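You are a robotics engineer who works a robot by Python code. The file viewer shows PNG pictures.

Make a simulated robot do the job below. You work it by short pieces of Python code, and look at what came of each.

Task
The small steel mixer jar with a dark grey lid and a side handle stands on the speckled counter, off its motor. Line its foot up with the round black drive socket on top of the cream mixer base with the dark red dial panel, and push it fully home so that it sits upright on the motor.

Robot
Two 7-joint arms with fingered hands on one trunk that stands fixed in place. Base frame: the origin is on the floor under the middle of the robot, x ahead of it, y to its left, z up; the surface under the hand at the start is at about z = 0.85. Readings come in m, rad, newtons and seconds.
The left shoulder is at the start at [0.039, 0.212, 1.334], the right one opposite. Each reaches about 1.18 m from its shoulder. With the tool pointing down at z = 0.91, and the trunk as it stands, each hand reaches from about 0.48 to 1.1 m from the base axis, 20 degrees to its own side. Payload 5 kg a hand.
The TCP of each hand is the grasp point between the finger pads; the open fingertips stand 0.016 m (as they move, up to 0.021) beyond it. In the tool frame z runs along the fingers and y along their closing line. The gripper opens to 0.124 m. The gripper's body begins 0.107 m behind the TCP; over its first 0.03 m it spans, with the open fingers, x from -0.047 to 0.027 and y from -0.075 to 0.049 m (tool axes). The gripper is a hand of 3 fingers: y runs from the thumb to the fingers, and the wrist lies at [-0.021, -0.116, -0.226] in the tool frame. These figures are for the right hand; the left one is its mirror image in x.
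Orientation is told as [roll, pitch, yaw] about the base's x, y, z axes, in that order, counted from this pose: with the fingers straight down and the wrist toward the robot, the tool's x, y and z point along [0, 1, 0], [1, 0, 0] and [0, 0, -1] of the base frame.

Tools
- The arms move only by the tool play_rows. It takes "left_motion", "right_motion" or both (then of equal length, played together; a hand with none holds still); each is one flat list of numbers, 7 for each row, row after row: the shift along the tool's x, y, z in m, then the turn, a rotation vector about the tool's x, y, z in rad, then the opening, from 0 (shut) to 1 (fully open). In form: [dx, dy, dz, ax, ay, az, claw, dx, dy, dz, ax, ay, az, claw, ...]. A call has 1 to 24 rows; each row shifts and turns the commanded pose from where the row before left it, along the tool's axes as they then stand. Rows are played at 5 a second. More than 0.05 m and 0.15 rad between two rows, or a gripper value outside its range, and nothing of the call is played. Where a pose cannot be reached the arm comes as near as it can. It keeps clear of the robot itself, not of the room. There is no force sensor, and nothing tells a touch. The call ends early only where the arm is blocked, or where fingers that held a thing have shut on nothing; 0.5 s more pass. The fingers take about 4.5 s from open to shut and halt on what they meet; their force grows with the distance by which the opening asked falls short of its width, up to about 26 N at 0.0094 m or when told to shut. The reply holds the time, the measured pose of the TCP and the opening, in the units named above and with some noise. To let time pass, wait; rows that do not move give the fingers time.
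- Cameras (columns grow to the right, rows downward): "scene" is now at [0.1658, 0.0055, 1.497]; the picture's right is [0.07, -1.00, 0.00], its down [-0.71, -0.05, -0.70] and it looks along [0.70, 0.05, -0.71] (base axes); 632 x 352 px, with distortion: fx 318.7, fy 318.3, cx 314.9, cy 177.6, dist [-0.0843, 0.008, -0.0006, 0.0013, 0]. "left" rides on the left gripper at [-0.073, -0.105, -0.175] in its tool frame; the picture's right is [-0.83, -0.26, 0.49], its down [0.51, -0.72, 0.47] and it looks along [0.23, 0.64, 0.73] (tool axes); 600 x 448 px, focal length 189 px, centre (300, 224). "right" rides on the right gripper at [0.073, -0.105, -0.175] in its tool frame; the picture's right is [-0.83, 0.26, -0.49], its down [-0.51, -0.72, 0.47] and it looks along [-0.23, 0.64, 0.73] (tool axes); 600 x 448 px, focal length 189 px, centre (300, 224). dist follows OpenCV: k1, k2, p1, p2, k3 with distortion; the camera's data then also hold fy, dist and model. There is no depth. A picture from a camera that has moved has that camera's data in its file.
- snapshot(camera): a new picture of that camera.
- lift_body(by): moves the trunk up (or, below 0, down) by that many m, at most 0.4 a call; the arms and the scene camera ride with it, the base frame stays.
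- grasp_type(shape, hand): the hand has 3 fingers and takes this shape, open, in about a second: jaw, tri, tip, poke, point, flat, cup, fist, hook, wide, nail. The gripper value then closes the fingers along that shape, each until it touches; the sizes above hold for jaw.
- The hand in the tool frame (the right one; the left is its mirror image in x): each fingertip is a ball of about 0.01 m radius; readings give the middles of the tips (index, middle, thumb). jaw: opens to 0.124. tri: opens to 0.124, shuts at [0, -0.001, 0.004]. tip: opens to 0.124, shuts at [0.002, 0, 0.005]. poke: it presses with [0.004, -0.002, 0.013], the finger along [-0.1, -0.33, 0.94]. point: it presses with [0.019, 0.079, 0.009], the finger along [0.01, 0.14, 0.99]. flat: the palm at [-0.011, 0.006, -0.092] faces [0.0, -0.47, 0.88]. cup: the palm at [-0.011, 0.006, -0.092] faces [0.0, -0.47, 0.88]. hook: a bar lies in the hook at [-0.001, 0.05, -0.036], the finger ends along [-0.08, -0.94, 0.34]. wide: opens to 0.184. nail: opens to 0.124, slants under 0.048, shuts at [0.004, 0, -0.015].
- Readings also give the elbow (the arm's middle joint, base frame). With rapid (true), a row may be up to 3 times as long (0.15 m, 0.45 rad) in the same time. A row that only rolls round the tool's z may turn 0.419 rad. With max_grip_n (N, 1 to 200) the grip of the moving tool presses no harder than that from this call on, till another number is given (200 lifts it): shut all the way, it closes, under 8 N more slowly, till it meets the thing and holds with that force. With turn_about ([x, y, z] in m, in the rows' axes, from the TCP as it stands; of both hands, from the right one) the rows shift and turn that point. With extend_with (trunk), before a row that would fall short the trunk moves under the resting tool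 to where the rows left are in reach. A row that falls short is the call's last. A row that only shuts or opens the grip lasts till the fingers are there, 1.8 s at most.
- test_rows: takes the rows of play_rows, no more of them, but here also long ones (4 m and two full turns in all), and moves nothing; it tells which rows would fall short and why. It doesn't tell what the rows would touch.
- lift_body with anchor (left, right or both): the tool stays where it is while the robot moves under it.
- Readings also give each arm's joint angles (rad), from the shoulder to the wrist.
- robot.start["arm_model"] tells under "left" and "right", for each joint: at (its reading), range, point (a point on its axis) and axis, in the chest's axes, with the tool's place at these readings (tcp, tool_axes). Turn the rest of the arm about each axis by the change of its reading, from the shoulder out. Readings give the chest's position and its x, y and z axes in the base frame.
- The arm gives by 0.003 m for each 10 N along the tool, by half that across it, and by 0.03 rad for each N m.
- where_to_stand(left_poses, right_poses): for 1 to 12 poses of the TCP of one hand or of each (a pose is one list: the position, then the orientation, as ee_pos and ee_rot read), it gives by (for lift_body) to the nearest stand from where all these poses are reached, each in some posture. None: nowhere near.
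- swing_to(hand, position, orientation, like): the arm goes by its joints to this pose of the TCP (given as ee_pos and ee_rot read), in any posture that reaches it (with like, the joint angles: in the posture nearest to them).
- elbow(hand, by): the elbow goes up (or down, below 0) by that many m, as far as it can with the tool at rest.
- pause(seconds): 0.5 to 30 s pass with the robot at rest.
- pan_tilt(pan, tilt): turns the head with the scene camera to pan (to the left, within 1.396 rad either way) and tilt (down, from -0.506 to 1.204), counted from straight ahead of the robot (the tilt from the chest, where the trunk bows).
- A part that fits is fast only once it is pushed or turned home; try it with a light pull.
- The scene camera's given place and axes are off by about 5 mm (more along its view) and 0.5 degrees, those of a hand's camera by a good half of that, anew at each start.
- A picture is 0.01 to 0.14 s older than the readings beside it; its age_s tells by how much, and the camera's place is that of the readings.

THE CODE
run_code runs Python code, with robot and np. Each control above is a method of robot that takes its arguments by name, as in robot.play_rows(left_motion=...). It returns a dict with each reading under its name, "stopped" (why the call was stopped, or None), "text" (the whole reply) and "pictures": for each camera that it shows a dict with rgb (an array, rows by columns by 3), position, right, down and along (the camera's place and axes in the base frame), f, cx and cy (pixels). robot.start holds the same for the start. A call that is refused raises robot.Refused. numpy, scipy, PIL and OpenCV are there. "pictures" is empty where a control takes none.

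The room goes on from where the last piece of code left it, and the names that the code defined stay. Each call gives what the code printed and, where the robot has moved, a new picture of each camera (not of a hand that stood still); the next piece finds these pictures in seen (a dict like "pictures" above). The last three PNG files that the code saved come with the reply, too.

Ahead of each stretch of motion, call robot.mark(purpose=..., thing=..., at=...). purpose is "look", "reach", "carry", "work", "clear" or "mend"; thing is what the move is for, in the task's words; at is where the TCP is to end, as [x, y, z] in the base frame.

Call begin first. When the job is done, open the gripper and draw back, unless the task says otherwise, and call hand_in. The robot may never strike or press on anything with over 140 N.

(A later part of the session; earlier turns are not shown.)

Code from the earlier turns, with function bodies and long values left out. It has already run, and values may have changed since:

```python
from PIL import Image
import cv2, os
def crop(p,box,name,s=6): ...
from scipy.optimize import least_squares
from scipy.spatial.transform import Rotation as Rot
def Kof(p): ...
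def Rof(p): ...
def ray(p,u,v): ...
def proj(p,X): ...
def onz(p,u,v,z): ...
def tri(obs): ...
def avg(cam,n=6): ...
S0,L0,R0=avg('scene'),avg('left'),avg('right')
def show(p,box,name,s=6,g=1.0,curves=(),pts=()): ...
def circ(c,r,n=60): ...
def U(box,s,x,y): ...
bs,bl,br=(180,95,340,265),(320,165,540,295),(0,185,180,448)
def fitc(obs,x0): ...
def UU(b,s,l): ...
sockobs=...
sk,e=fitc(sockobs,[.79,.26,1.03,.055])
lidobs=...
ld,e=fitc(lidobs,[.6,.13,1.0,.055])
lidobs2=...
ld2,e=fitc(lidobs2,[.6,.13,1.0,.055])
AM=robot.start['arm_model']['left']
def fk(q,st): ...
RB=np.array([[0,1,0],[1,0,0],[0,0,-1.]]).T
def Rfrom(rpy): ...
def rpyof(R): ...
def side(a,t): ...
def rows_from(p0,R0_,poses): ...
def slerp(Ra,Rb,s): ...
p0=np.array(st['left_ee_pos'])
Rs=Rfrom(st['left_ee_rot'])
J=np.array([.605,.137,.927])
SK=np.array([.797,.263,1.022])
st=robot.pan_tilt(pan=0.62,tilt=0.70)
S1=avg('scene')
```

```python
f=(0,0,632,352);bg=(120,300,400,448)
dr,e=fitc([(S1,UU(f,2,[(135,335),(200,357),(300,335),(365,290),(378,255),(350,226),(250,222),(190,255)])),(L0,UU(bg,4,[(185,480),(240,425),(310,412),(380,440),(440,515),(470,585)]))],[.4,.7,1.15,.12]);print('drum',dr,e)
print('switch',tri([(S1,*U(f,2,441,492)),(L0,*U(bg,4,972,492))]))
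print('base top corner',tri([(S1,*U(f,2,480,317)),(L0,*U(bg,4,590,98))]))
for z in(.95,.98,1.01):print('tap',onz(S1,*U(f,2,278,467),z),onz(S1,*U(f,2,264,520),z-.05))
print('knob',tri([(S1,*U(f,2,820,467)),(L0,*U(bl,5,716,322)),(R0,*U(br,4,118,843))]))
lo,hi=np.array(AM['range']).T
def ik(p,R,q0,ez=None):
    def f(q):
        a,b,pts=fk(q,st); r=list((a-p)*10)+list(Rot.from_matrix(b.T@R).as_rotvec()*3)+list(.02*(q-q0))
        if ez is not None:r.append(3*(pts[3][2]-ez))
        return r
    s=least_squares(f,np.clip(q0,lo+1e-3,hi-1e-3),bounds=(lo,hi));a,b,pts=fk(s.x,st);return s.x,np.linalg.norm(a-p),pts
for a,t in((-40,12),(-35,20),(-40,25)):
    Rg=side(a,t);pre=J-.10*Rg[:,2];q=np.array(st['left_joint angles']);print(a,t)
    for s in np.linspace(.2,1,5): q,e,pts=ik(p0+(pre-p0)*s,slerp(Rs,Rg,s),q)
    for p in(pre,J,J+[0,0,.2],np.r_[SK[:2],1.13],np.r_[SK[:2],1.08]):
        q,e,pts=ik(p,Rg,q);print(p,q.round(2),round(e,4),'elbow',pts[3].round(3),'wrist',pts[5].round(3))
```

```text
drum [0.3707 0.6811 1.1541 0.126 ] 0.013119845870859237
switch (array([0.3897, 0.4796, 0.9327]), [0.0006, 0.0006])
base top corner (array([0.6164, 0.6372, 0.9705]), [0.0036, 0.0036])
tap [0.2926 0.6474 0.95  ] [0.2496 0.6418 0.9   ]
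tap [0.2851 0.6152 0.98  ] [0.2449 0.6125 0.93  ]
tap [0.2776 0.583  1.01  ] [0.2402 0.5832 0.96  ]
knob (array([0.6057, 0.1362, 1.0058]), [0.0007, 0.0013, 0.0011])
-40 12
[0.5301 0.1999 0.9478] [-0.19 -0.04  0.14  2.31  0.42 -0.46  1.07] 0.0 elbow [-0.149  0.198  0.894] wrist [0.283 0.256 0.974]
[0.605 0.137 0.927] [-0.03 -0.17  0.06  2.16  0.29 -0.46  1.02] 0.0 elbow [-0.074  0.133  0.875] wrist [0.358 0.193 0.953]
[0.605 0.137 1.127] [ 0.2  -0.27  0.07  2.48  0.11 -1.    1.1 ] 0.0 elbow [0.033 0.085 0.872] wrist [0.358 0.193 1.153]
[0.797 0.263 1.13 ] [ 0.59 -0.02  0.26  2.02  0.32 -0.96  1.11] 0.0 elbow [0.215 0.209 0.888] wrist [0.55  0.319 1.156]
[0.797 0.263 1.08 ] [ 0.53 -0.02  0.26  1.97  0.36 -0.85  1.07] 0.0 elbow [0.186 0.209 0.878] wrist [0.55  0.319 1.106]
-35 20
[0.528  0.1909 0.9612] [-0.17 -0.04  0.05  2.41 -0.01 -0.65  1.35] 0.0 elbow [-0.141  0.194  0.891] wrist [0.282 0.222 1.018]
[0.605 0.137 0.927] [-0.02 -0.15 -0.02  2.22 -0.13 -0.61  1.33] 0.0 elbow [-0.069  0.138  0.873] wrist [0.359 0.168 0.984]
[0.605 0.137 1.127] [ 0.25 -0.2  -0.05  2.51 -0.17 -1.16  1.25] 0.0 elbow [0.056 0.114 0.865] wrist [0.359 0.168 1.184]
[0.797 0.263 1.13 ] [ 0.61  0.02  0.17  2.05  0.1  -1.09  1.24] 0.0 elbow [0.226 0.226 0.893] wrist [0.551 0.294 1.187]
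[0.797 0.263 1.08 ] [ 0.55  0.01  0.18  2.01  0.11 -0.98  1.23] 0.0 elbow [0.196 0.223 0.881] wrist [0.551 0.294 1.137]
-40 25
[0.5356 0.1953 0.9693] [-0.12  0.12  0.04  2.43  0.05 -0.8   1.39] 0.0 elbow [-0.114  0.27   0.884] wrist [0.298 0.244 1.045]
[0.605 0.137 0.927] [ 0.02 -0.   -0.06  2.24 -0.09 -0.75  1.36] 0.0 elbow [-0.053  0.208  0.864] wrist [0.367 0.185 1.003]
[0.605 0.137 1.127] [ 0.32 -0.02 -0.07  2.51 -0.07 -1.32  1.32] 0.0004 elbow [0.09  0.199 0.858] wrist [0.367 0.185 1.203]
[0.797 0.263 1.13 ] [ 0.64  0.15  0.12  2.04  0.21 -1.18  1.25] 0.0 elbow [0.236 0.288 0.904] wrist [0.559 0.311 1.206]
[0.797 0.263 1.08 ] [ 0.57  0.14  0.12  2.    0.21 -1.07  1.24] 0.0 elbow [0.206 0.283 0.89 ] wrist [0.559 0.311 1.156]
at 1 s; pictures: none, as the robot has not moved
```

```python
Rg=side(-38,13)
J=np.array([.605,.1365,.925])
pre=J-.095*Rg[:,2]+[0,0,.01]
def ease(n): 
    t=np.arange(1,n+1)/n; return .5-.5*np.cos(np.pi*t)
leg1=[(p0+(pre-p0)*s,slerp(Rs,Rg,s),1-.1*s) for s in ease(20)]
rw=rows_from(p0,Rs,leg1);A=np.array(rw).reshape(-1,7);print(np.linalg.norm(A[:,:3],axis=1).max(),np.linalg.norm(A[:,3:6],axis=1).max())
r=robot.test_rows(left_motion=rows_from(p0,Rs,leg1+[(J,Rg,1),(J+[0,0,.2],Rg,1),(np.r_[SK[:2],1.13],Rg,1),(np.r_[SK[:2],1.07],Rg,1)]))
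print({k:v for k,v in r.items() if k!='pictures'})
q=np.array(st['left_joint angles'])
for p,R,g in leg1:
    q,e,pts=ik(p,R,q);print(p,q.round(2),'elbow',pts[3].round(3),'wrist',pts[5].round(3))
```

```text
0.027440437116185257 0.12368048292312671
{'stopped': None, 'text': 'every row is in reach\nleft fingertips at the last pose, as now bent (base frame): [[0.845, 0.315, 1.077], [0.841, 0.318, 1.053], [0.753, 0.205, 1.069]]', 'every row is in reach': '', 'left fingertips at the last pose, as now bent (base frame)': [[0.845, 0.315, 1.077], [0.841, 0.318, 1.053], [0.753, 0.205, 1.069]]}
[0.5673 0.376  1.2514] [ 1.04  1.2  -0.24  2.22  1.2  -1.69  0.7 ] elbow [0.19  0.653 1.225] wrist [0.45  0.398 1.476]
[0.5666 0.3726 1.2459] [ 1.    1.2  -0.22  2.24  1.2  -1.67  0.73] elbow [0.183 0.655 1.223] wrist [0.447 0.399 1.469]
[0.5656 0.3671 1.237 ] [ 0.94  1.22 -0.18  2.26  1.19 -1.62  0.78] elbow [0.172 0.658 1.219] wrist [0.441 0.399 1.457]
[0.5641 0.3596 1.2249] [ 0.84  1.23 -0.12  2.29  1.17 -1.56  0.84] elbow [0.158 0.66  1.212] wrist [0.433 0.398 1.44 ]
[0.5623 0.3502 1.2097] [ 0.72  1.22 -0.04  2.32  1.13 -1.5   0.91] elbow [0.142 0.659 1.198] wrist [0.423 0.397 1.418]
[0.5602 0.3393 1.192 ] [ 0.59  1.17  0.05  2.36  1.07 -1.46  0.98] elbow [0.128 0.653 1.17 ] wrist [0.411 0.395 1.391]
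[0.5578 0.327  1.1722] [ 0.46  1.1   0.13  2.4   0.99 -1.42  1.04] elbow [0.112 0.64  1.132] wrist [0.398 0.39  1.36 ]
[0.5553 0.3137 1.1506] [ 0.36  1.01  0.18  2.44  0.89 -1.37  1.1 ] elbow [0.092 0.62  1.089] wrist [0.384 0.384 1.325]
[0.5526 0.2997 1.128 ] [ 0.27  0.91  0.21  2.47  0.78 -1.32  1.15] elbow [0.068 0.592 1.045] wrist [0.369 0.376 1.287]
[0.5498 0.2853 1.1048] [ 0.18  0.79  0.21  2.5   0.66 -1.25  1.2 ] elbow [0.04  0.557 1.002] wrist [0.355 0.365 1.247]
[0.547  0.2709 1.0816] [ 0.11  0.67  0.2   2.51  0.55 -1.17  1.23] elbow [0.008 0.515 0.964] wrist [0.341 0.352 1.207]
[0.5443 0.2569 1.0589] [ 0.04  0.55  0.18  2.51  0.44 -1.07  1.25] elbow [-0.026  0.466  0.933] wrist [0.328 0.336 1.167]
[0.5417 0.2436 1.0374] [-0.02  0.43  0.16  2.49  0.35 -0.97  1.27] elbow [-0.058  0.415  0.911] wrist [0.317 0.32  1.128]
[0.5394 0.2313 1.0175] [-0.07  0.32  0.14  2.47  0.28 -0.86  1.28] elbow [-0.086  0.365  0.898] wrist [0.307 0.303 1.093]
[0.5372 0.2204 0.9998] [-0.11  0.22  0.12  2.44  0.23 -0.75  1.29] elbow [-0.108  0.32   0.892] wrist [0.299 0.286 1.062]
[0.5354 0.211  0.9847] [-0.14  0.14  0.1   2.41  0.2  -0.66  1.3 ] elbow [-0.125  0.283  0.89 ] wrist [0.293 0.271 1.035]
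[0.534  0.2035 0.9725] [-0.16  0.08  0.09  2.38  0.18 -0.58  1.31] elbow [-0.136  0.254  0.89 ] wrist [0.289 0.258 1.014]
[0.5329 0.198  0.9636] [-0.18  0.04  0.08  2.36  0.17 -0.52  1.31] elbow [-0.144  0.233  0.892] wrist [0.286 0.249 0.999]
[0.5323 0.1946 0.9582] [-0.19  0.01  0.08  2.34  0.16 -0.49  1.31] elbow [-0.148  0.221  0.893] wrist [0.284 0.243 0.989]
[0.5321 0.1935 0.9564] [-0.19  0.01  0.07  2.34  0.16 -0.48  1.32] elbow [-0.149  0.217  0.893] wrist [0.284 0.24  0.986]
at 1 s; pictures: scene
```

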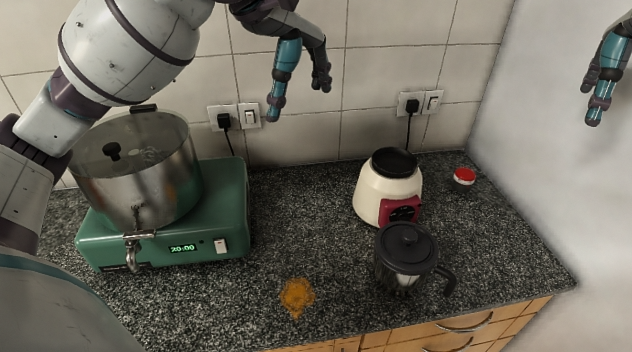

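```python
robot.mark(purpose="reach",thing="small steel mixer jar",at=[float(x) for x in J])
st=robot.grasp_type(shape="wide",hand="left")
print(st['left_fingertips'],st['left_finger_gap'])
leg1=[(p0+(pre-p0)*s+np.array([.022,.012,0])*np.sin(np.pi*s),slerp(Rs,Rg,s),1-.12*s) for s in ease(20)]
cmd=[p0,Rs]
def play(poses,**kw):
    global st,cmd
    st=robot.play_rows(left_motion=rows_from(cmd[0],cmd[1],poses),**kw)
    cmd=[poses[-1][0].copy(),poses[-1][1].copy()]
    Rm=Rfrom(st['left_ee_rot'])
    print('stopped',st['stopped'],'| t',st['time_s'],'pos',st['left_ee_pos'],'err',np.array(st['left_ee_pos'])-cmd[0],'roterr',Rot.from_matrix(Rm@cmd[1].T).as_rotvec())
    print('gap',st['left_finger_gap'],st['left_fingertips'],'q',st['left_joint angles'],'elbow',st['left_elbow'],'chest',st['chest position'])
    if 'short' in st['text']:print(st['text'])
play(leg1)
L1=avg('left');S2=avg('scene');R1=avg('right')
show(L1,(0,0,600,448),'a.png',2,.6)
```

```text
[[-0.0081, 0.0996, -0.0183], [0.0157, 0.1008, -0.0171], [0.0002, -0.1007, -0.0178]] 0.178
stopped None | t 6.8 pos [0.5311, 0.1916, 0.9543] err [-0.001  -0.0019 -0.0021] roterr [ 0.0017 -0.0027  0.0004]
gap 0.1633 [[-0.0088, 0.0903, -0.0095], [0.016, 0.0898, -0.0084], [-0.0002, -0.0924, -0.0089]] q [-0.194, 0.082, 0.028, 2.337, 0.014, -0.464, 1.503] elbow [-0.151, 0.2518, 0.8951] chest [0.0202, -0.0005, 1.3405]
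at 7 s; pictures: scene, left, a.png
```

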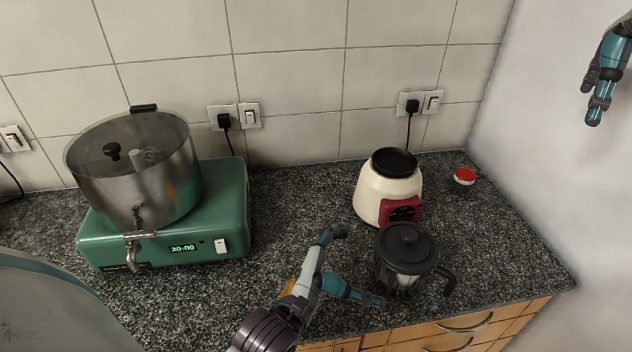

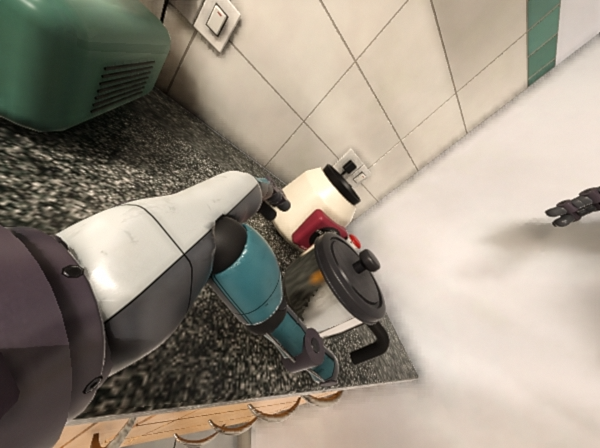

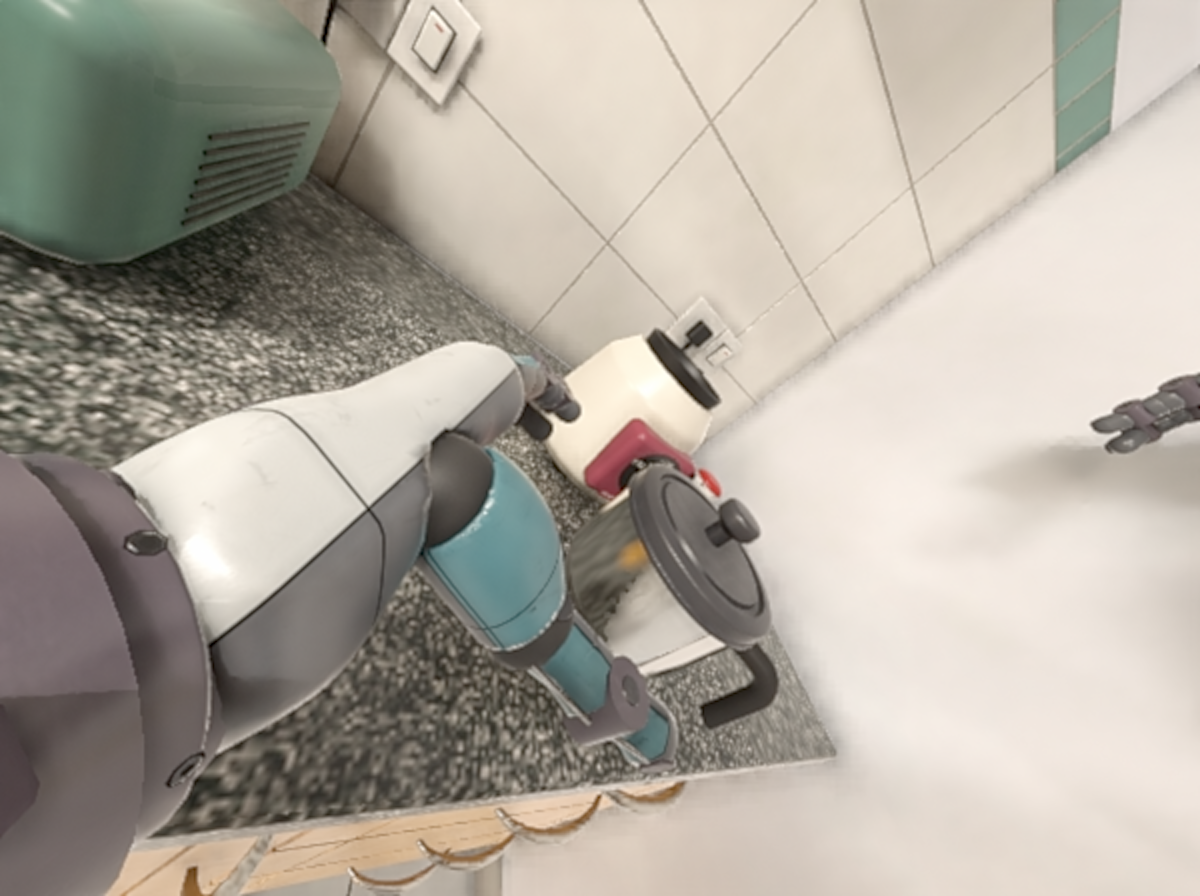

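```python
b1=(275,150,405,375);b2=(345,135,485,305)
show(L1,b1,'a.png',6,.7,[circ(sk[:3],sk[3]),circ(ld2[:3],ld2[3]),circ([*ld2[:2],.925],.06),circ([*ld2[:2],.88],.056)])
show(S2,b2,'b.png',7,.55)
show(R1,(0,80,330,448),'c.png',3,.6)
print({k:v for k,v in L1.items() if k not in('rgb','f32')}); print(robot.snapshot(camera='left')['text'])
```

```text
{'position': array([0.344 , 0.2029, 1.0655]), 'right': array([ 0.3625, -0.6195,  0.6963]), 'down': array([-0.1711, -0.7786, -0.6036]), 'along': array([ 0.9161,  0.0997, -0.3883]), 'f': 188.9, 'cx': 300.0, 'cy': 224.0, 'age_s': 0.039}
taken
at 7 s; pictures: a.png, b.png, c.png
```

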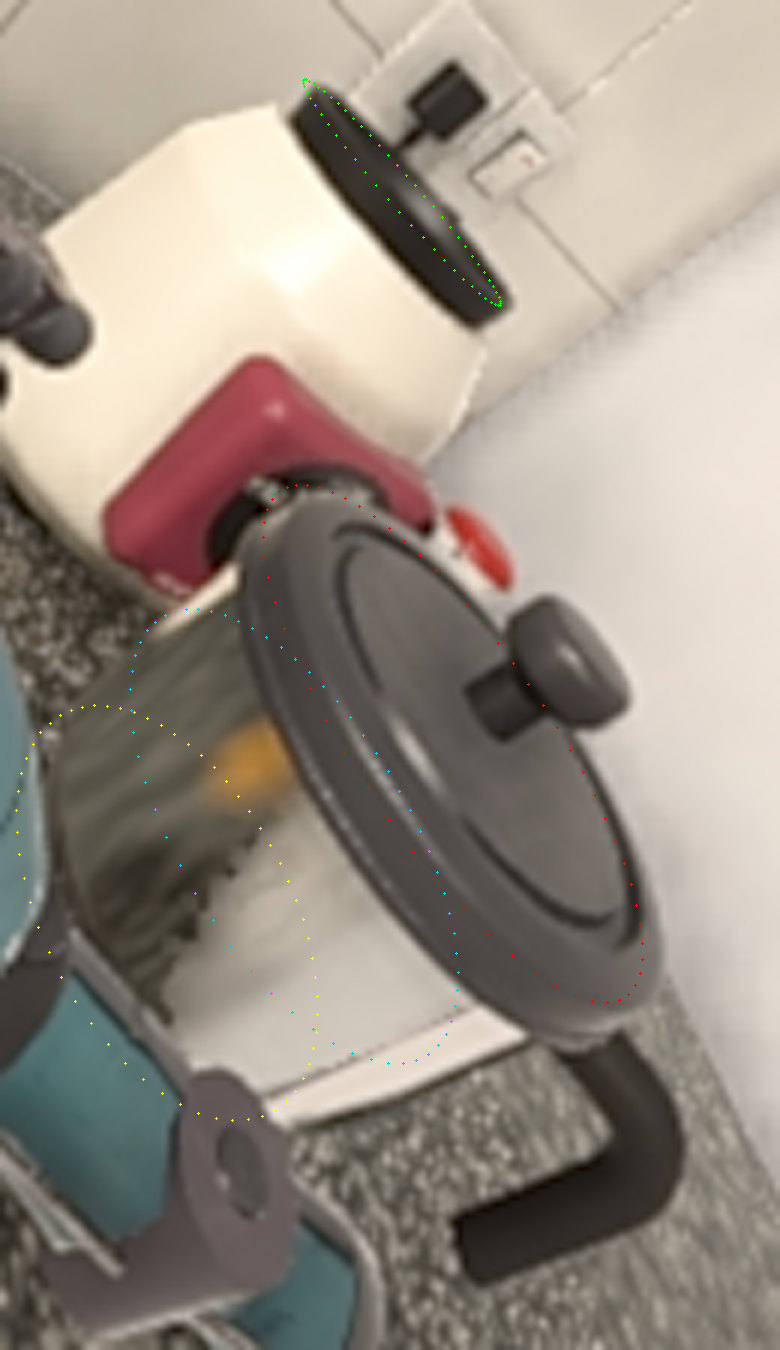

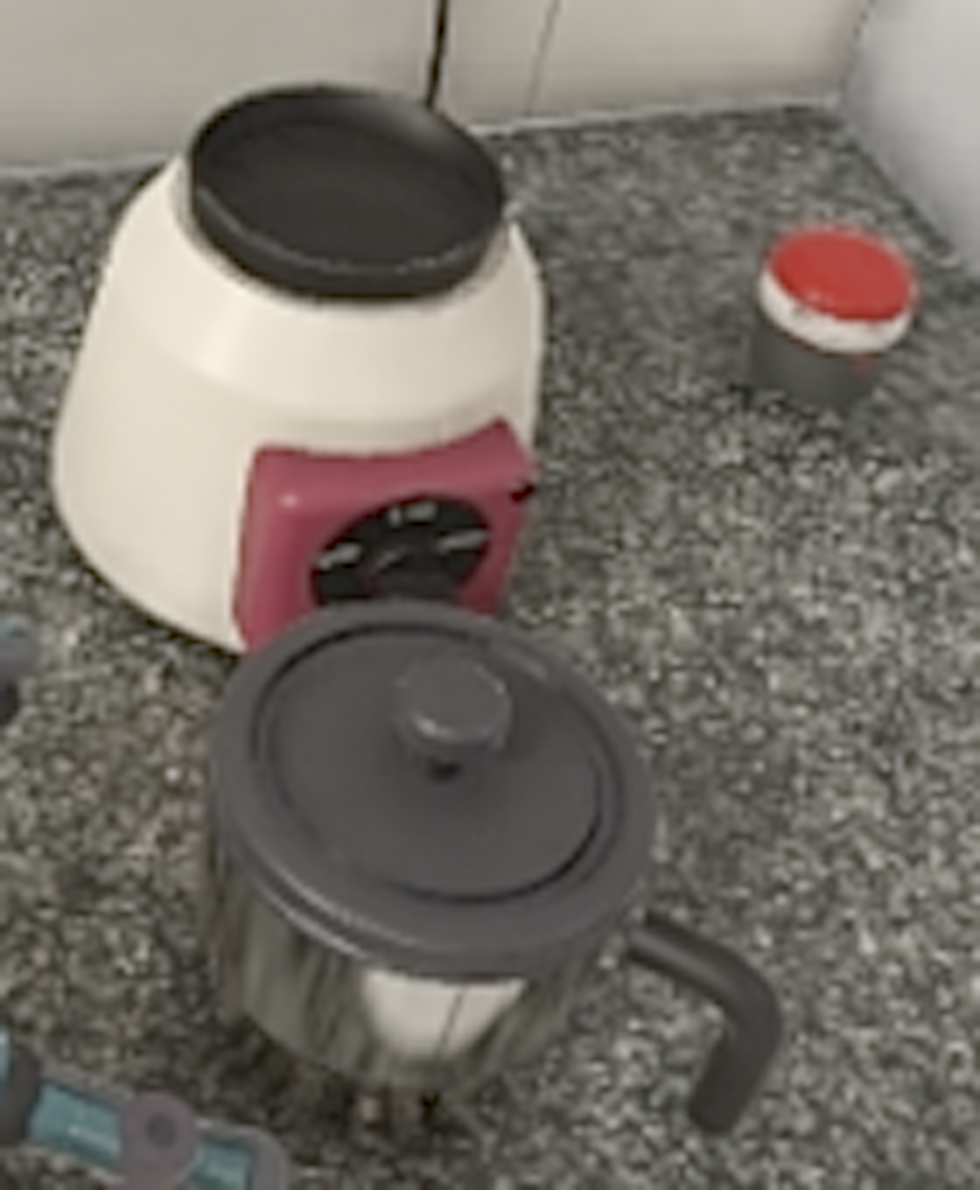

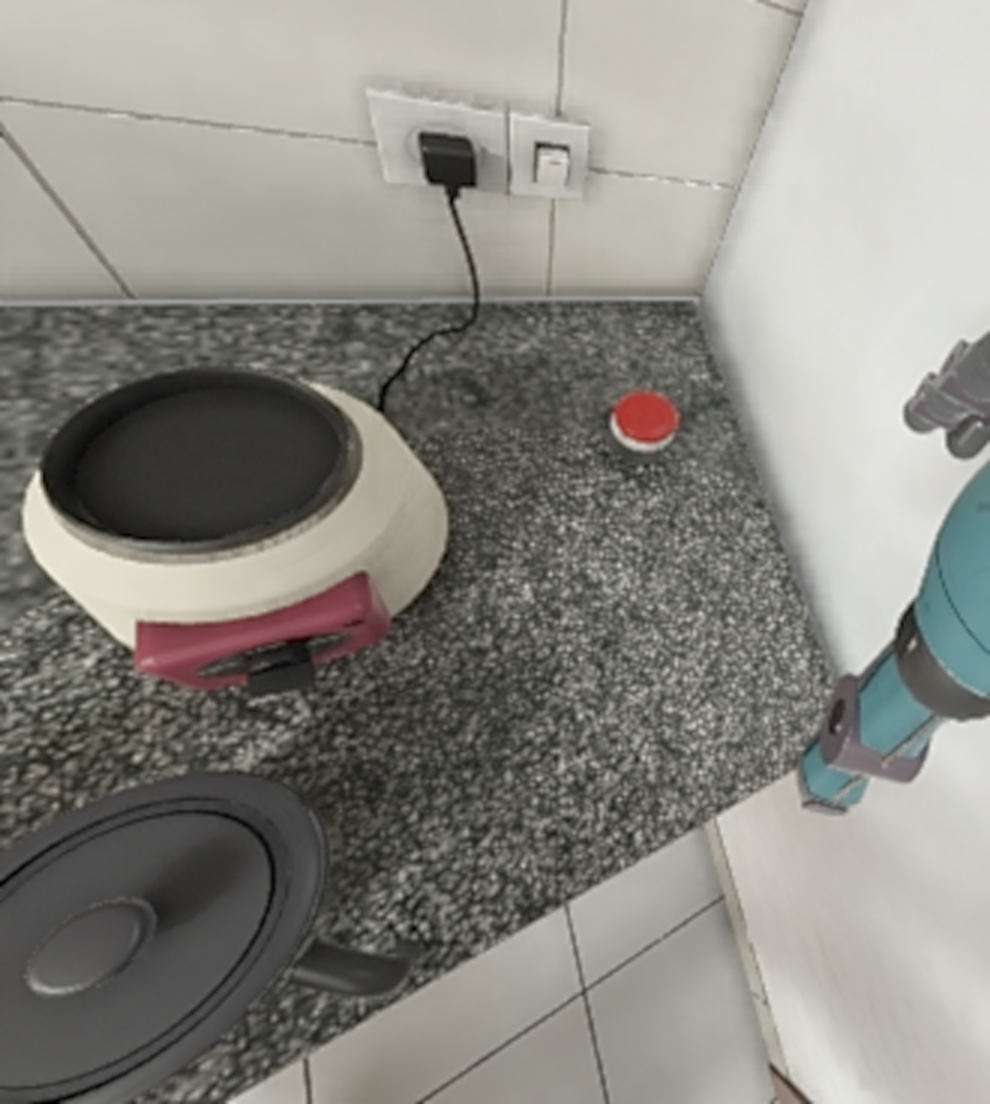

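```python
from scipy.ndimage import map_coordinates, gaussian_filter
for p,n in[(S0,'scene'),(S1,'scene'),(S2,'scene'),(L0,'left'),(L1,'left'),(R0,'right'),(R1,'right')]: p['cam']=n
CAL={k:np.zeros(6) for k in('scene','left','right')}
def cal(p,C=None):
    c=(C or CAL)[p['cam']];q=dict(p);R=Rof(p);u,_,vt=np.linalg.svd(R);R=u@vt
    q['position']=p['position']+R.T@c[:3];Rn=(R.T@Rot.from_rotvec(c[3:]).as_matrix()).T
    q['right'],q['down'],q['along']=Rn;q['cx']=p['cx']-.5;q['cy']=p['cy']-.5;return q
def gray(p): return p['f32'].mean(2)
def samp(g,uv): return map_coordinates(g,[uv[...,1],uv[...,0]],order=3,mode='nearest')
def rays(p,uv):
    xy=cv2.undistortPoints(np.array(uv,float).reshape(-1,1,2),Kof(p),np.array(p.get('dist',np.zeros(5)),float))[:,0]
    d=np.c_[xy,np.ones(len(xy))]@Rof(p);return np.array(p['position']),d/np.linalg.norm(d,axis=1)[:,None]
A=tri([(cal(S2),342,109.5),(cal(L1),304,121.5)]);B=tri([(cal(S2),345.5,47.5),(cal(L1),355,60.5)]);C_=tri([(cal(S2),447.5,44),(cal(L1),401,139),(cal(R0),189,58)])
print(A,B,C_)
for uv in[(342,109.5),(345.5,47.5),(447.5,44),(233,55),(113,64),(250,169),(340,160),(465,150)]:
    o,d=ray(cal(S2),*uv);n=np.array([.715,.699,0]);X=o+d*((A[0]-o)@n)/(d@n);print(uv,X,X@n,X@np.array([-.699,.715,0]))
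# rectified counter
def rect(p,z,x0=.3,y0=-.25,n=500,res=.002):
    gx,gy=np.meshgrid(x0+res*np.arange(n),y0+res*np.arange(n));uv=proj(p,np.c_[gx.ravel(),gy.ravel(),np.full(n*n,z)]).reshape(n,n,2).astype(np.float32)
    return cv2.remap(gray(p),uv[...,0],uv[...,1],cv2.INTER_CUBIC)
im=np.vstack([np.hstack([rect(cal(p),.85) for p in(S0,S2)]),np.hstack([rect(cal(p),.85) for p in(L0,R0)])])
Image.fromarray(np.clip(im*1.8,0,255).astype(np.uint8)).save('a.png')
```

```text
(array([0.9114, 0.4869, 1.0402]), [0.0019, 0.0019]) (array([0.9083, 0.4875, 1.2282]), [0.0003, 0.0003]) (array([1.1216, 0.2775, 1.2314]), [0.0046, 0.0018, 0.0032])
(342, 109.5) [0.91   0.4883 1.0408] 0.9920165479575536 -0.28697525618608966
(345.5, 47.5) [0.9097 0.4886 1.2276] 0.9920165479575536 -0.2865127968769778
(447.5, 44) [1.1176 0.2761 1.2278] 0.9920165479575535 -0.5838001402564831
(233, 55) [0.7014 0.7017 1.2247] 0.9920165479575535 0.011470298503932018
(113, 64) [0.4874 0.9207 1.2269] 0.9920165479575536 0.31760742563089317
(250, 169) [0.6994 0.7038 0.846 ] 0.9920165479575536 0.014315284721572629
(340, 160) [0.9127 0.4856 0.8479] 0.9920165479575533 -0.2907591934616286
(465, 150) [1.2417 0.1491 0.8407] 0.9920165479575536 -0.7613189948064772
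at 7 s; pictures: a.png
```

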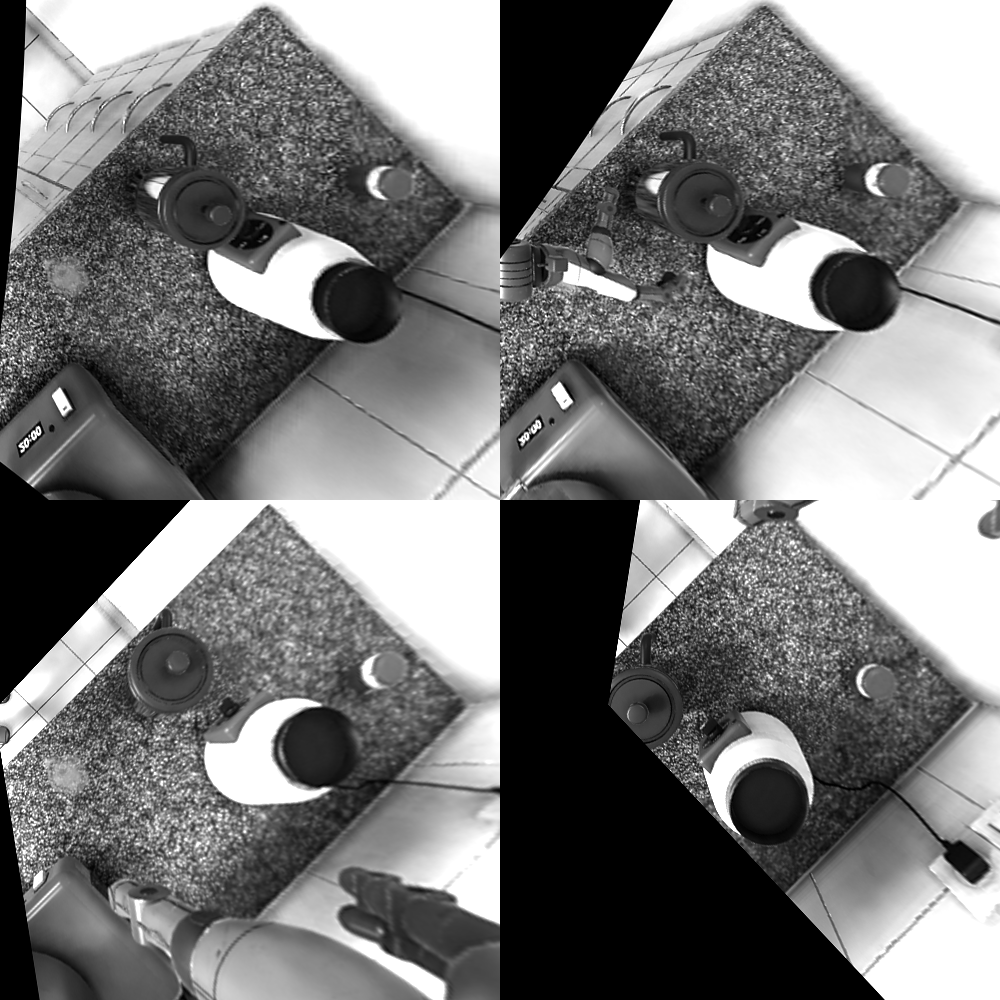

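```python
def tex_match(pa,pb,z=.85,sr=9,h=16,thr=.45):
    qa,qb=cal(pa),cal(pb);ims=[]
    for q in(qa,qb):
        r=rect(q,z);m=(r>3)&(gaussian_filter(r,3)<115);r=np.log(np.clip(r,5,255));ims.append(((gaussian_filter(r,1.2)-gaussian_filter(r,4)).astype(np.float32),m))
    (a,ma),(b,mb)=ims;out=[]
    for i in range(30,470,18):
        for j in range(30,470,18):
            X=np.array([.3+.002*j,-.25+.002*i,z]);s=X[:2]@[.715,.699];t=X[:2]@[-.699,.715]
            if not(.47<s<.94 and -.70<t<-.02):continue
            if ma[i-h:i+h+1,j-h:j+h+1].mean()<.99 or mb[i-h:i+h+1,j-h:j+h+1].mean()<.99:continue
            c=cv2.matchTemplate(b[i-h-sr:i+h+sr+1,j-h-sr:j+h+sr+1],a[i-h:i+h+1,j-h:j+h+1],cv2.TM_CCOEFF_NORMED)
            y,x=np.unravel_index(c.argmax(),c.shape)
            if c.max()<thr or min(x,y)==0 or max(x,y)==2*sr:continue
            dx=x-sr+.5*(c[y,x-1]-c[y,x+1])/(c[y,x-1]-2*c[y,x]+c[y,x+1]);dy=y-sr+.5*(c[y-1,x]-c[y+1,x])/(c[y-1,x]-2*c[y,x]+c[y+1,x])
            out.append(np.r_[proj(qa,X)[0],proj(qb,X+[.002*dx,.002*dy,0])[0],dx*2,dy*2])
    return np.array(out)
W=np.array([np.arctan2(.699,.715),.992,.85,  .315,.013,-.287,-.586, 1.04,1.228,1.415])
def wallpt(W,t,z):
    n=np.array([np.cos(W[0]),np.sin(W[0]),0]);e=np.array([-n[1],n[0],0]);t,z=np.broadcast_arrays(t,z)
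    return W[1]*n+t[:,None]*e+z[:,None]*[0,0,1]
def line_obs(p):
    q=cal(p);g=gray(p);out=[]
    for k in range(3,10):
        if k<7: X=wallpt(W,W[k],np.arange(.88,1.40,.012))
        else: X=wallpt(W,np.arange(-.72,.4,.015),W[k])
        Cc=(X-q['position'])@Rof(q).T;uv=proj(q,X);T=np.gradient(uv,axis=0);T/=np.linalg.norm(T,axis=1)[:,None];N=T[:,::-1]*[1,-1]
        o=np.arange(-6,6.01,.1)
        for u,t,n,cc in zip(uv,T,N,Cc):
            if cc[2]<.1 or np.hypot(*cc[:2])/cc[2]>(1.3 if p['cam']=='scene' else 2) or not(8<u[0]<g.shape[1]-8 and 8<u[1]<g.shape[0]-8):continue
            pr=np.mean([samp(g,u+o[:,None]*n+a*t) for a in(-2,-1,0,1,2)],0);i=pr.argmin()
            if not 25<=i<len(o)-25:continue
            l,r=pr[i-25],pr[i+25]
            if min(l,r)>85 and abs(l-r)<7 and 10<min(l,r)-pr[i]<.5*l: out.append([k,*(u+o[i]*n)])
    return np.array(out)
views=[S0,S2,L0,L1,R0]
def gather():
    global TM,LO
    TM=[(a,b,tex_match(a,b)) for a,b in[(S0,L0),(S0,R0),(S1,L0),(S1,R0),(L0,R0),(S0,S1),(S1,L1),(L0,L1)]]
    for a,b,m in TM:print(a['cam'],b['cam'],len(m),np.median(m[:,4:],0) if len(m) else '')
    TM=[t for t in TM if len(t[2])>3]
    LO=[(p,line_obs(p)) for p in views];print([len(l) for p,l in LO])
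def pz(q,uv,z):
    o,d=rays(q,uv);return o+d*((z-o[2])/d[:,2])[:,None]
def res_cal(C,W,parts=False):
    r1=[];r2=[]
    for a,b,m in TM: r1.append(((pz(cal(a,C),m[:,:2],W[2])-pz(cal(b,C),m[:,2:4],W[2]))[:,:2]/.002).ravel())
    for p,l in LO:
        q=cal(p,C);o,d=rays(q,l[:,1:])
        for k in np.unique(l[:,0]).astype(int):
            X=wallpt(W,W[k],np.array([0,1.])) if k<7 else wallpt(W,np.array([0,1.]),W[k])
            n=np.cross(X[0]-o,X[1]-o);n/=np.linalg.norm(n);r2.append(d[l[:,0]==k]@n/.003)
    pr=[C['scene']/np.array([.003,.003,.006,.006,.006,.006]),C['left']/np.array([.002,.002,.003,.004,.004,.004]),C['right']/np.array([.002,.002,.003,.004,.004,.004]),[(W[2]-.85)/.005]]
    if parts:return r1,r2
    return np.concatenate(r1+r2+pr)
def un(x):return dict(scene=x[:6],left=x[6:12],right=x[12:18]),x[18:28]
for it in range(2):
    gather()
    s=least_squares(lambda x:res_cal(*un(x)),np.r_[CAL['scene'],CAL['left'],CAL['right'],W],loss='soft_l1',x_scale=.003)
    CAL,W=un(s.x);print(CAL,W)
r1,r2=res_cal(CAL,W,True);print([round(2*np.median(abs(r)),2) for r in r1],[round(3*np.median(r),2) for r in r2])
print(np.sqrt(np.diag(np.linalg.pinv(s.jac.T@s.jac))))
```

```text
scene left 141 [ 1.5987 -2.192 ]
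scene right 72 [ 8.3781 -2.7693]
scene left 145 [3.7857 1.3699]
scene right 70 [10.5143 -0.0602]
left right 68 [ 4.1917 -0.1416]
scene scene 183 [-1.9792 -3.6314]
scene left 36 [ 3.7304 -3.2848]
left left 26 [ 0.4902 -4.724 ]
[79, 214, 97, 143, 38]
{'scene': array([ 0.0011, -0.003 ,  0.0016,  0.0026,  0.0024, -0.0023]), 'left': array([ 0.0027, -0.0035,  0.0002,  0.0006, -0.0033,  0.0024]), 'right': array([-0.0006,  0.001 , -0.0002, -0.0016, -0.0021, -0.002 ])} [ 0.7846  0.992   0.8535  0.2979 -0.0002 -0.2982 -0.5955  1.043   1.2316
  1.4198]
scene left 142 [-1.5294 -1.5813]
scene right 71 [-2.9495  0.012 ]
scene left 145 [-1.4741 -1.5585]
scene right 67 [-2.8596  0.1039]
left right 67 [-1.5517  1.7545]
scene scene 190 [-0.0183 -0.1453]
scene left 31 [2.1335 2.6273]
left left 19 [3.0609 3.6554]
[80, 206, 108, 140, 57]
{'scene': array([ 0.001 , -0.0031,  0.0016,  0.0026,  0.0023, -0.0024]), 'left': array([ 0.0025, -0.0036,  0.0003,  0.0005, -0.0036,  0.0025]), 'right': array([-0.0005,  0.0008, -0.0002, -0.0013, -0.0022, -0.0019])} [ 0.7847  0.9927  0.8532  0.2983 -0.0002 -0.2983 -0.5958  1.0427  1.2315
  1.4199]
[np.float64(0.13), np.float64(0.14), np.float64(0.14), np.float64(0.12), np.float64(0.13), np.float64(0.19), np.float64(0.33), np.float64(0.48)] [np.float64(0.09), np.float64(-0.0), np.float64(0.34), np.float64(-0.25), np.float64(0.24), np.float64(-0.02), np.float64(-0.17), np.float64(-0.32), np.float64(0.03), np.float64(0.04), np.float64(-0.0), np.float64(0.4), np.float64(0.42), np.float64(-0.72), np.float64(-0.7), np.float64(0.18), np.float64(-0.32), np.float64(-0.42), np.float64(0.4), np.float64(0.73), np.float64(0.12), np.float64(0.42), np.float64(0.7), np.float64(-0.14), np.float64(0.37), np.float64(0.43), np.float64(-0.15)]
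[0.0006 0.0007 0.0004 0.0007 0.0007 0.0004 0.0012 0.0005 0.0013 0.0007
 0.0009 0.0005 0.0009 0.0017 0.0014 0.0021 0.0015 0.0013 0.0015 0.0032
 0.0022 0.0022 0.0015 0.0016 0.0025 0.0016 0.0009 0.0005]
at 7 s; pictures: none, as the robot has not moved
```

```python
def CC(obs):return [(cal(p),l) for p,l in obs]
sk,e=fitc(CC(sockobs+[(S2,UU(b2,7,[(190,158),(220,112),(310,84),(410,100),(480,145),(503,200),(470,250),(380,272),(280,252),(210,205)]))]),sk);print('socket',sk,e)
ld,e=fitc(CC(lidobs),ld);print('groove',ld,e)
ld2,e=fitc(CC(lidobs2),ld2);print('rim',ld2,e)
print('knob',tri([(cal(S0),*U(bs,6,514,567)),(cal(L0),*U(bl,5,716,322)),(cal(R0),*U(br,4,118,843)),(cal(L1),*U(b1,6,590,648))]))
# silhouette profile: for a pixel on the outline give (z, signed distance) at the closest approach to the axis
def sil(p,uv,c):
    o,d=rays(cal(p),uv);t=((c[:2]-o[:2])@d[:,:2].T)/(d[:,:2]**2).sum(1);X=o+d*t[:,None]
    return np.c_[X[:,2],np.hypot(*(X[:,:2]-c[:2]).T)]
print('L1 body left',sil(L1,UU(b1,6,[(235,568),(160,622),(100,668),(60,712)]),ld2));print('right',sil(L1,UU(b1,6,[(520,1040),(400,1088),(300,1123)]),ld2))
print('lid',sil(L1,UU(b1,6,[(290,502),(620,1030)]),ld2),'stem',sil(L1,UU(b1,6,[(485,677),(525,727)]),ld2))
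print('S2 body',sil(S2,UU(b2,7,[(203,880),(208,960),(600,945),(545,1030)]),ld2))
print('socket L1',sil(L1,UU(b1,6,[(310,88),(292,120),(511,303),(480,327),(275,103),(190,125),(487,350)]),sk))
for p,b,s,n in[(L1,b1,6,'a.png'),(S2,b2,7,'b.png'),(R0,br,4,'c.png')]:
    show(cal(p),b,n,s,.55,[circ(sk[:3],sk[3]),circ(ld2[:3],ld2[3]),circ([*ld2[:2],.925],.06),circ([*ld2[:2],.853],.048),circ(sk[:3]-[0,0,.016],sk[3])])
```

```text
socket [0.7957 0.2593 1.0282 0.0565] 0.0035094985768131873
groove [0.6037 0.1349 0.9869 0.05  ] 0.005242076816973702
rim [0.6051 0.1341 0.9776 0.0656] 0.004793177129727912
knob (array([0.6052, 0.1343, 1.0111]), [0.0003, 0.0007, 0.0003, 0.0007])
L1 body left [[0.9548 0.0617]
 [0.9289 0.0626]
 [0.9061 0.0627]
 [0.8871 0.06  ]]
right [[0.9517 0.0615]
 [0.9195 0.0597]
 [0.8902 0.0571]]
lid [[0.9774 0.0661]
 [0.9733 0.0676]] stem [[0.9875 0.0065]
 [0.9885 0.0073]]
S2 body [[0.8978 0.0594]
 [0.8536 0.0521]
 [0.9354 0.0616]
 [0.8834 0.0566]]
socket L1 [[1.0256 0.0569]
 [1.0128 0.053 ]
 [1.029  0.0548]
 [1.0148 0.0546]
 [1.0125 0.0621]
 [0.9838 0.0789]
 [1.0114 0.0631]]
at 7 s; pictures: a.png, b.png, c.png
```

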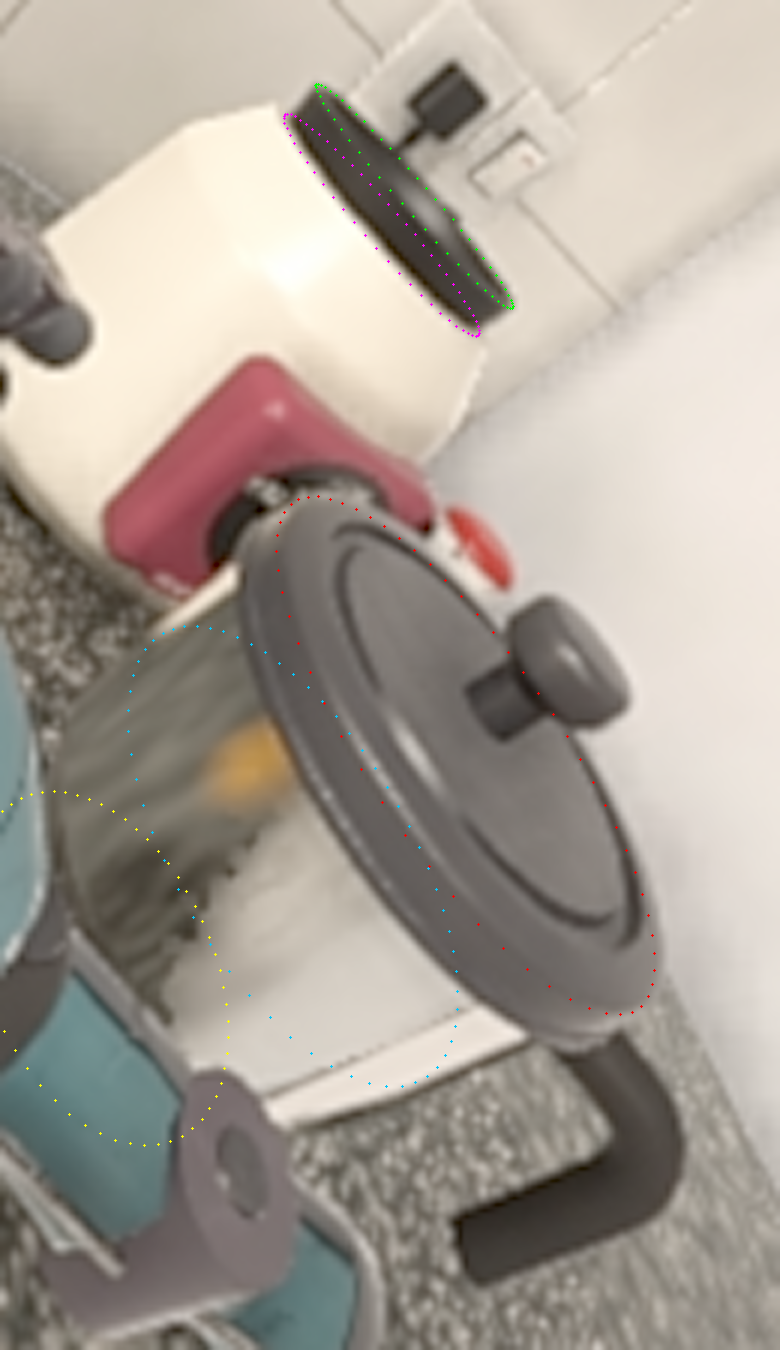

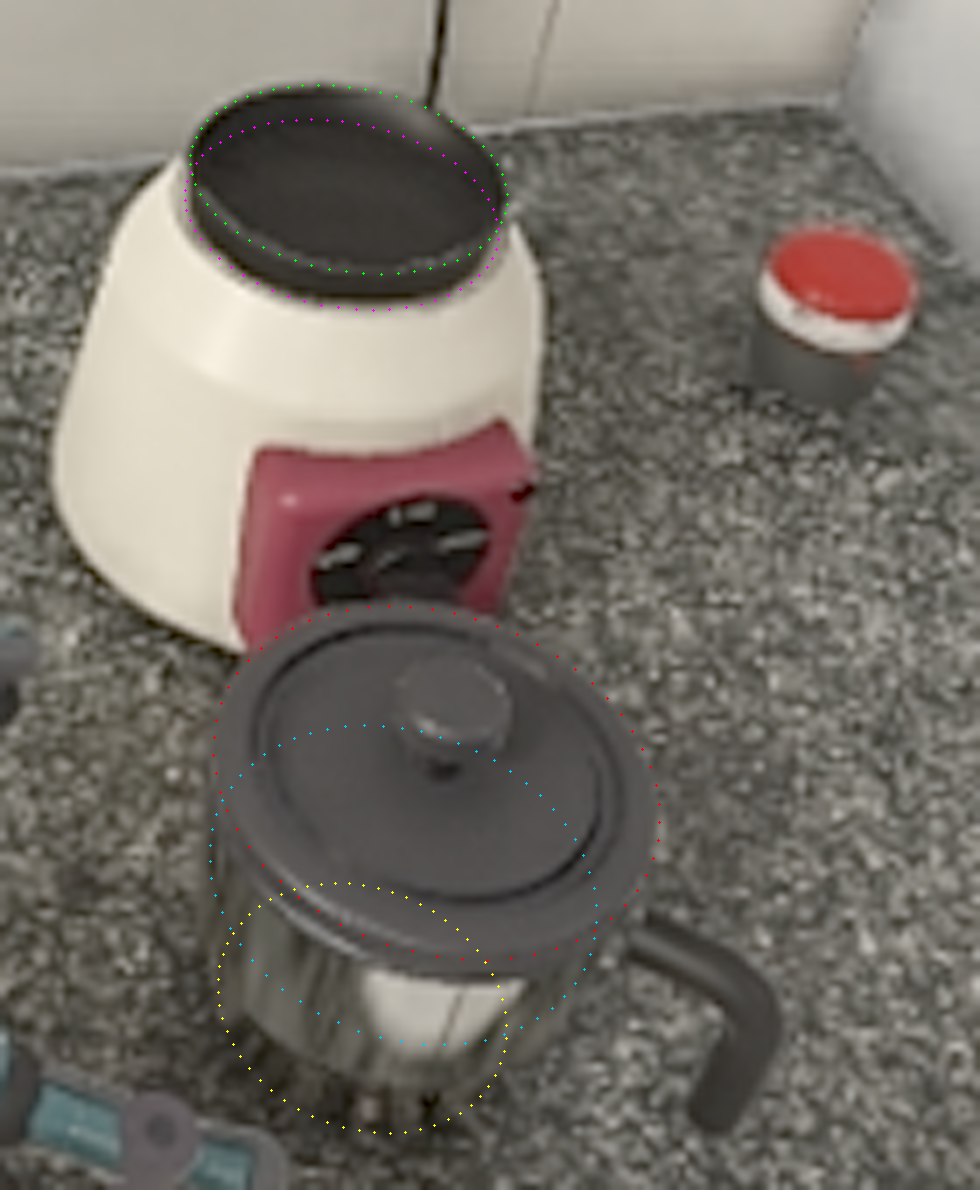

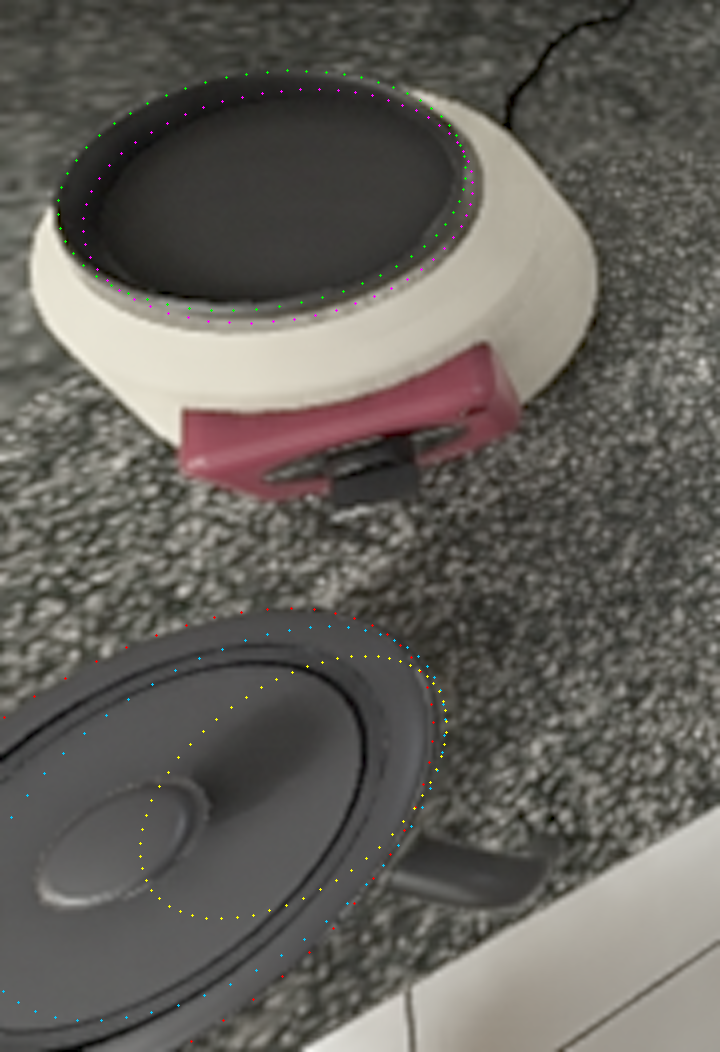

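```python
JC=np.array([.605,.1345,.853])
G=np.array([.605,.1345,.928])+.002*Rg[:,2]
a=cmd[0].copy()
play([(a+(G-a)*s,Rg,.88-.08*s**3) for s in ease(8)])
L2=avg('left');S3=avg('scene');st2=st
show(L2,(200,130,480,448),'a.png',3,.7);show(S3,(300,190,480,330),'b.png',6,.6)
```

```text
stopped None | t 9.0 pos [0.6037, 0.1323, 0.9269] err [-0.0028 -0.001  -0.0007] roterr [ 0.0011 -0.0035  0.0004]
gap 0.15 [[-0.0082, 0.0835, -0.0023], [0.0168, 0.0828, -0.0037], [-0.0005, -0.0848, -0.0062]] q [-0.03, 0.003, -0.08, 2.169, -0.168, -0.464, 1.573] elbow [-0.0753, 0.2099, 0.8676] chest [0.0206, -0.0003, 1.3401]
at 9 s; pictures: scene, left, a.png, b.png
```

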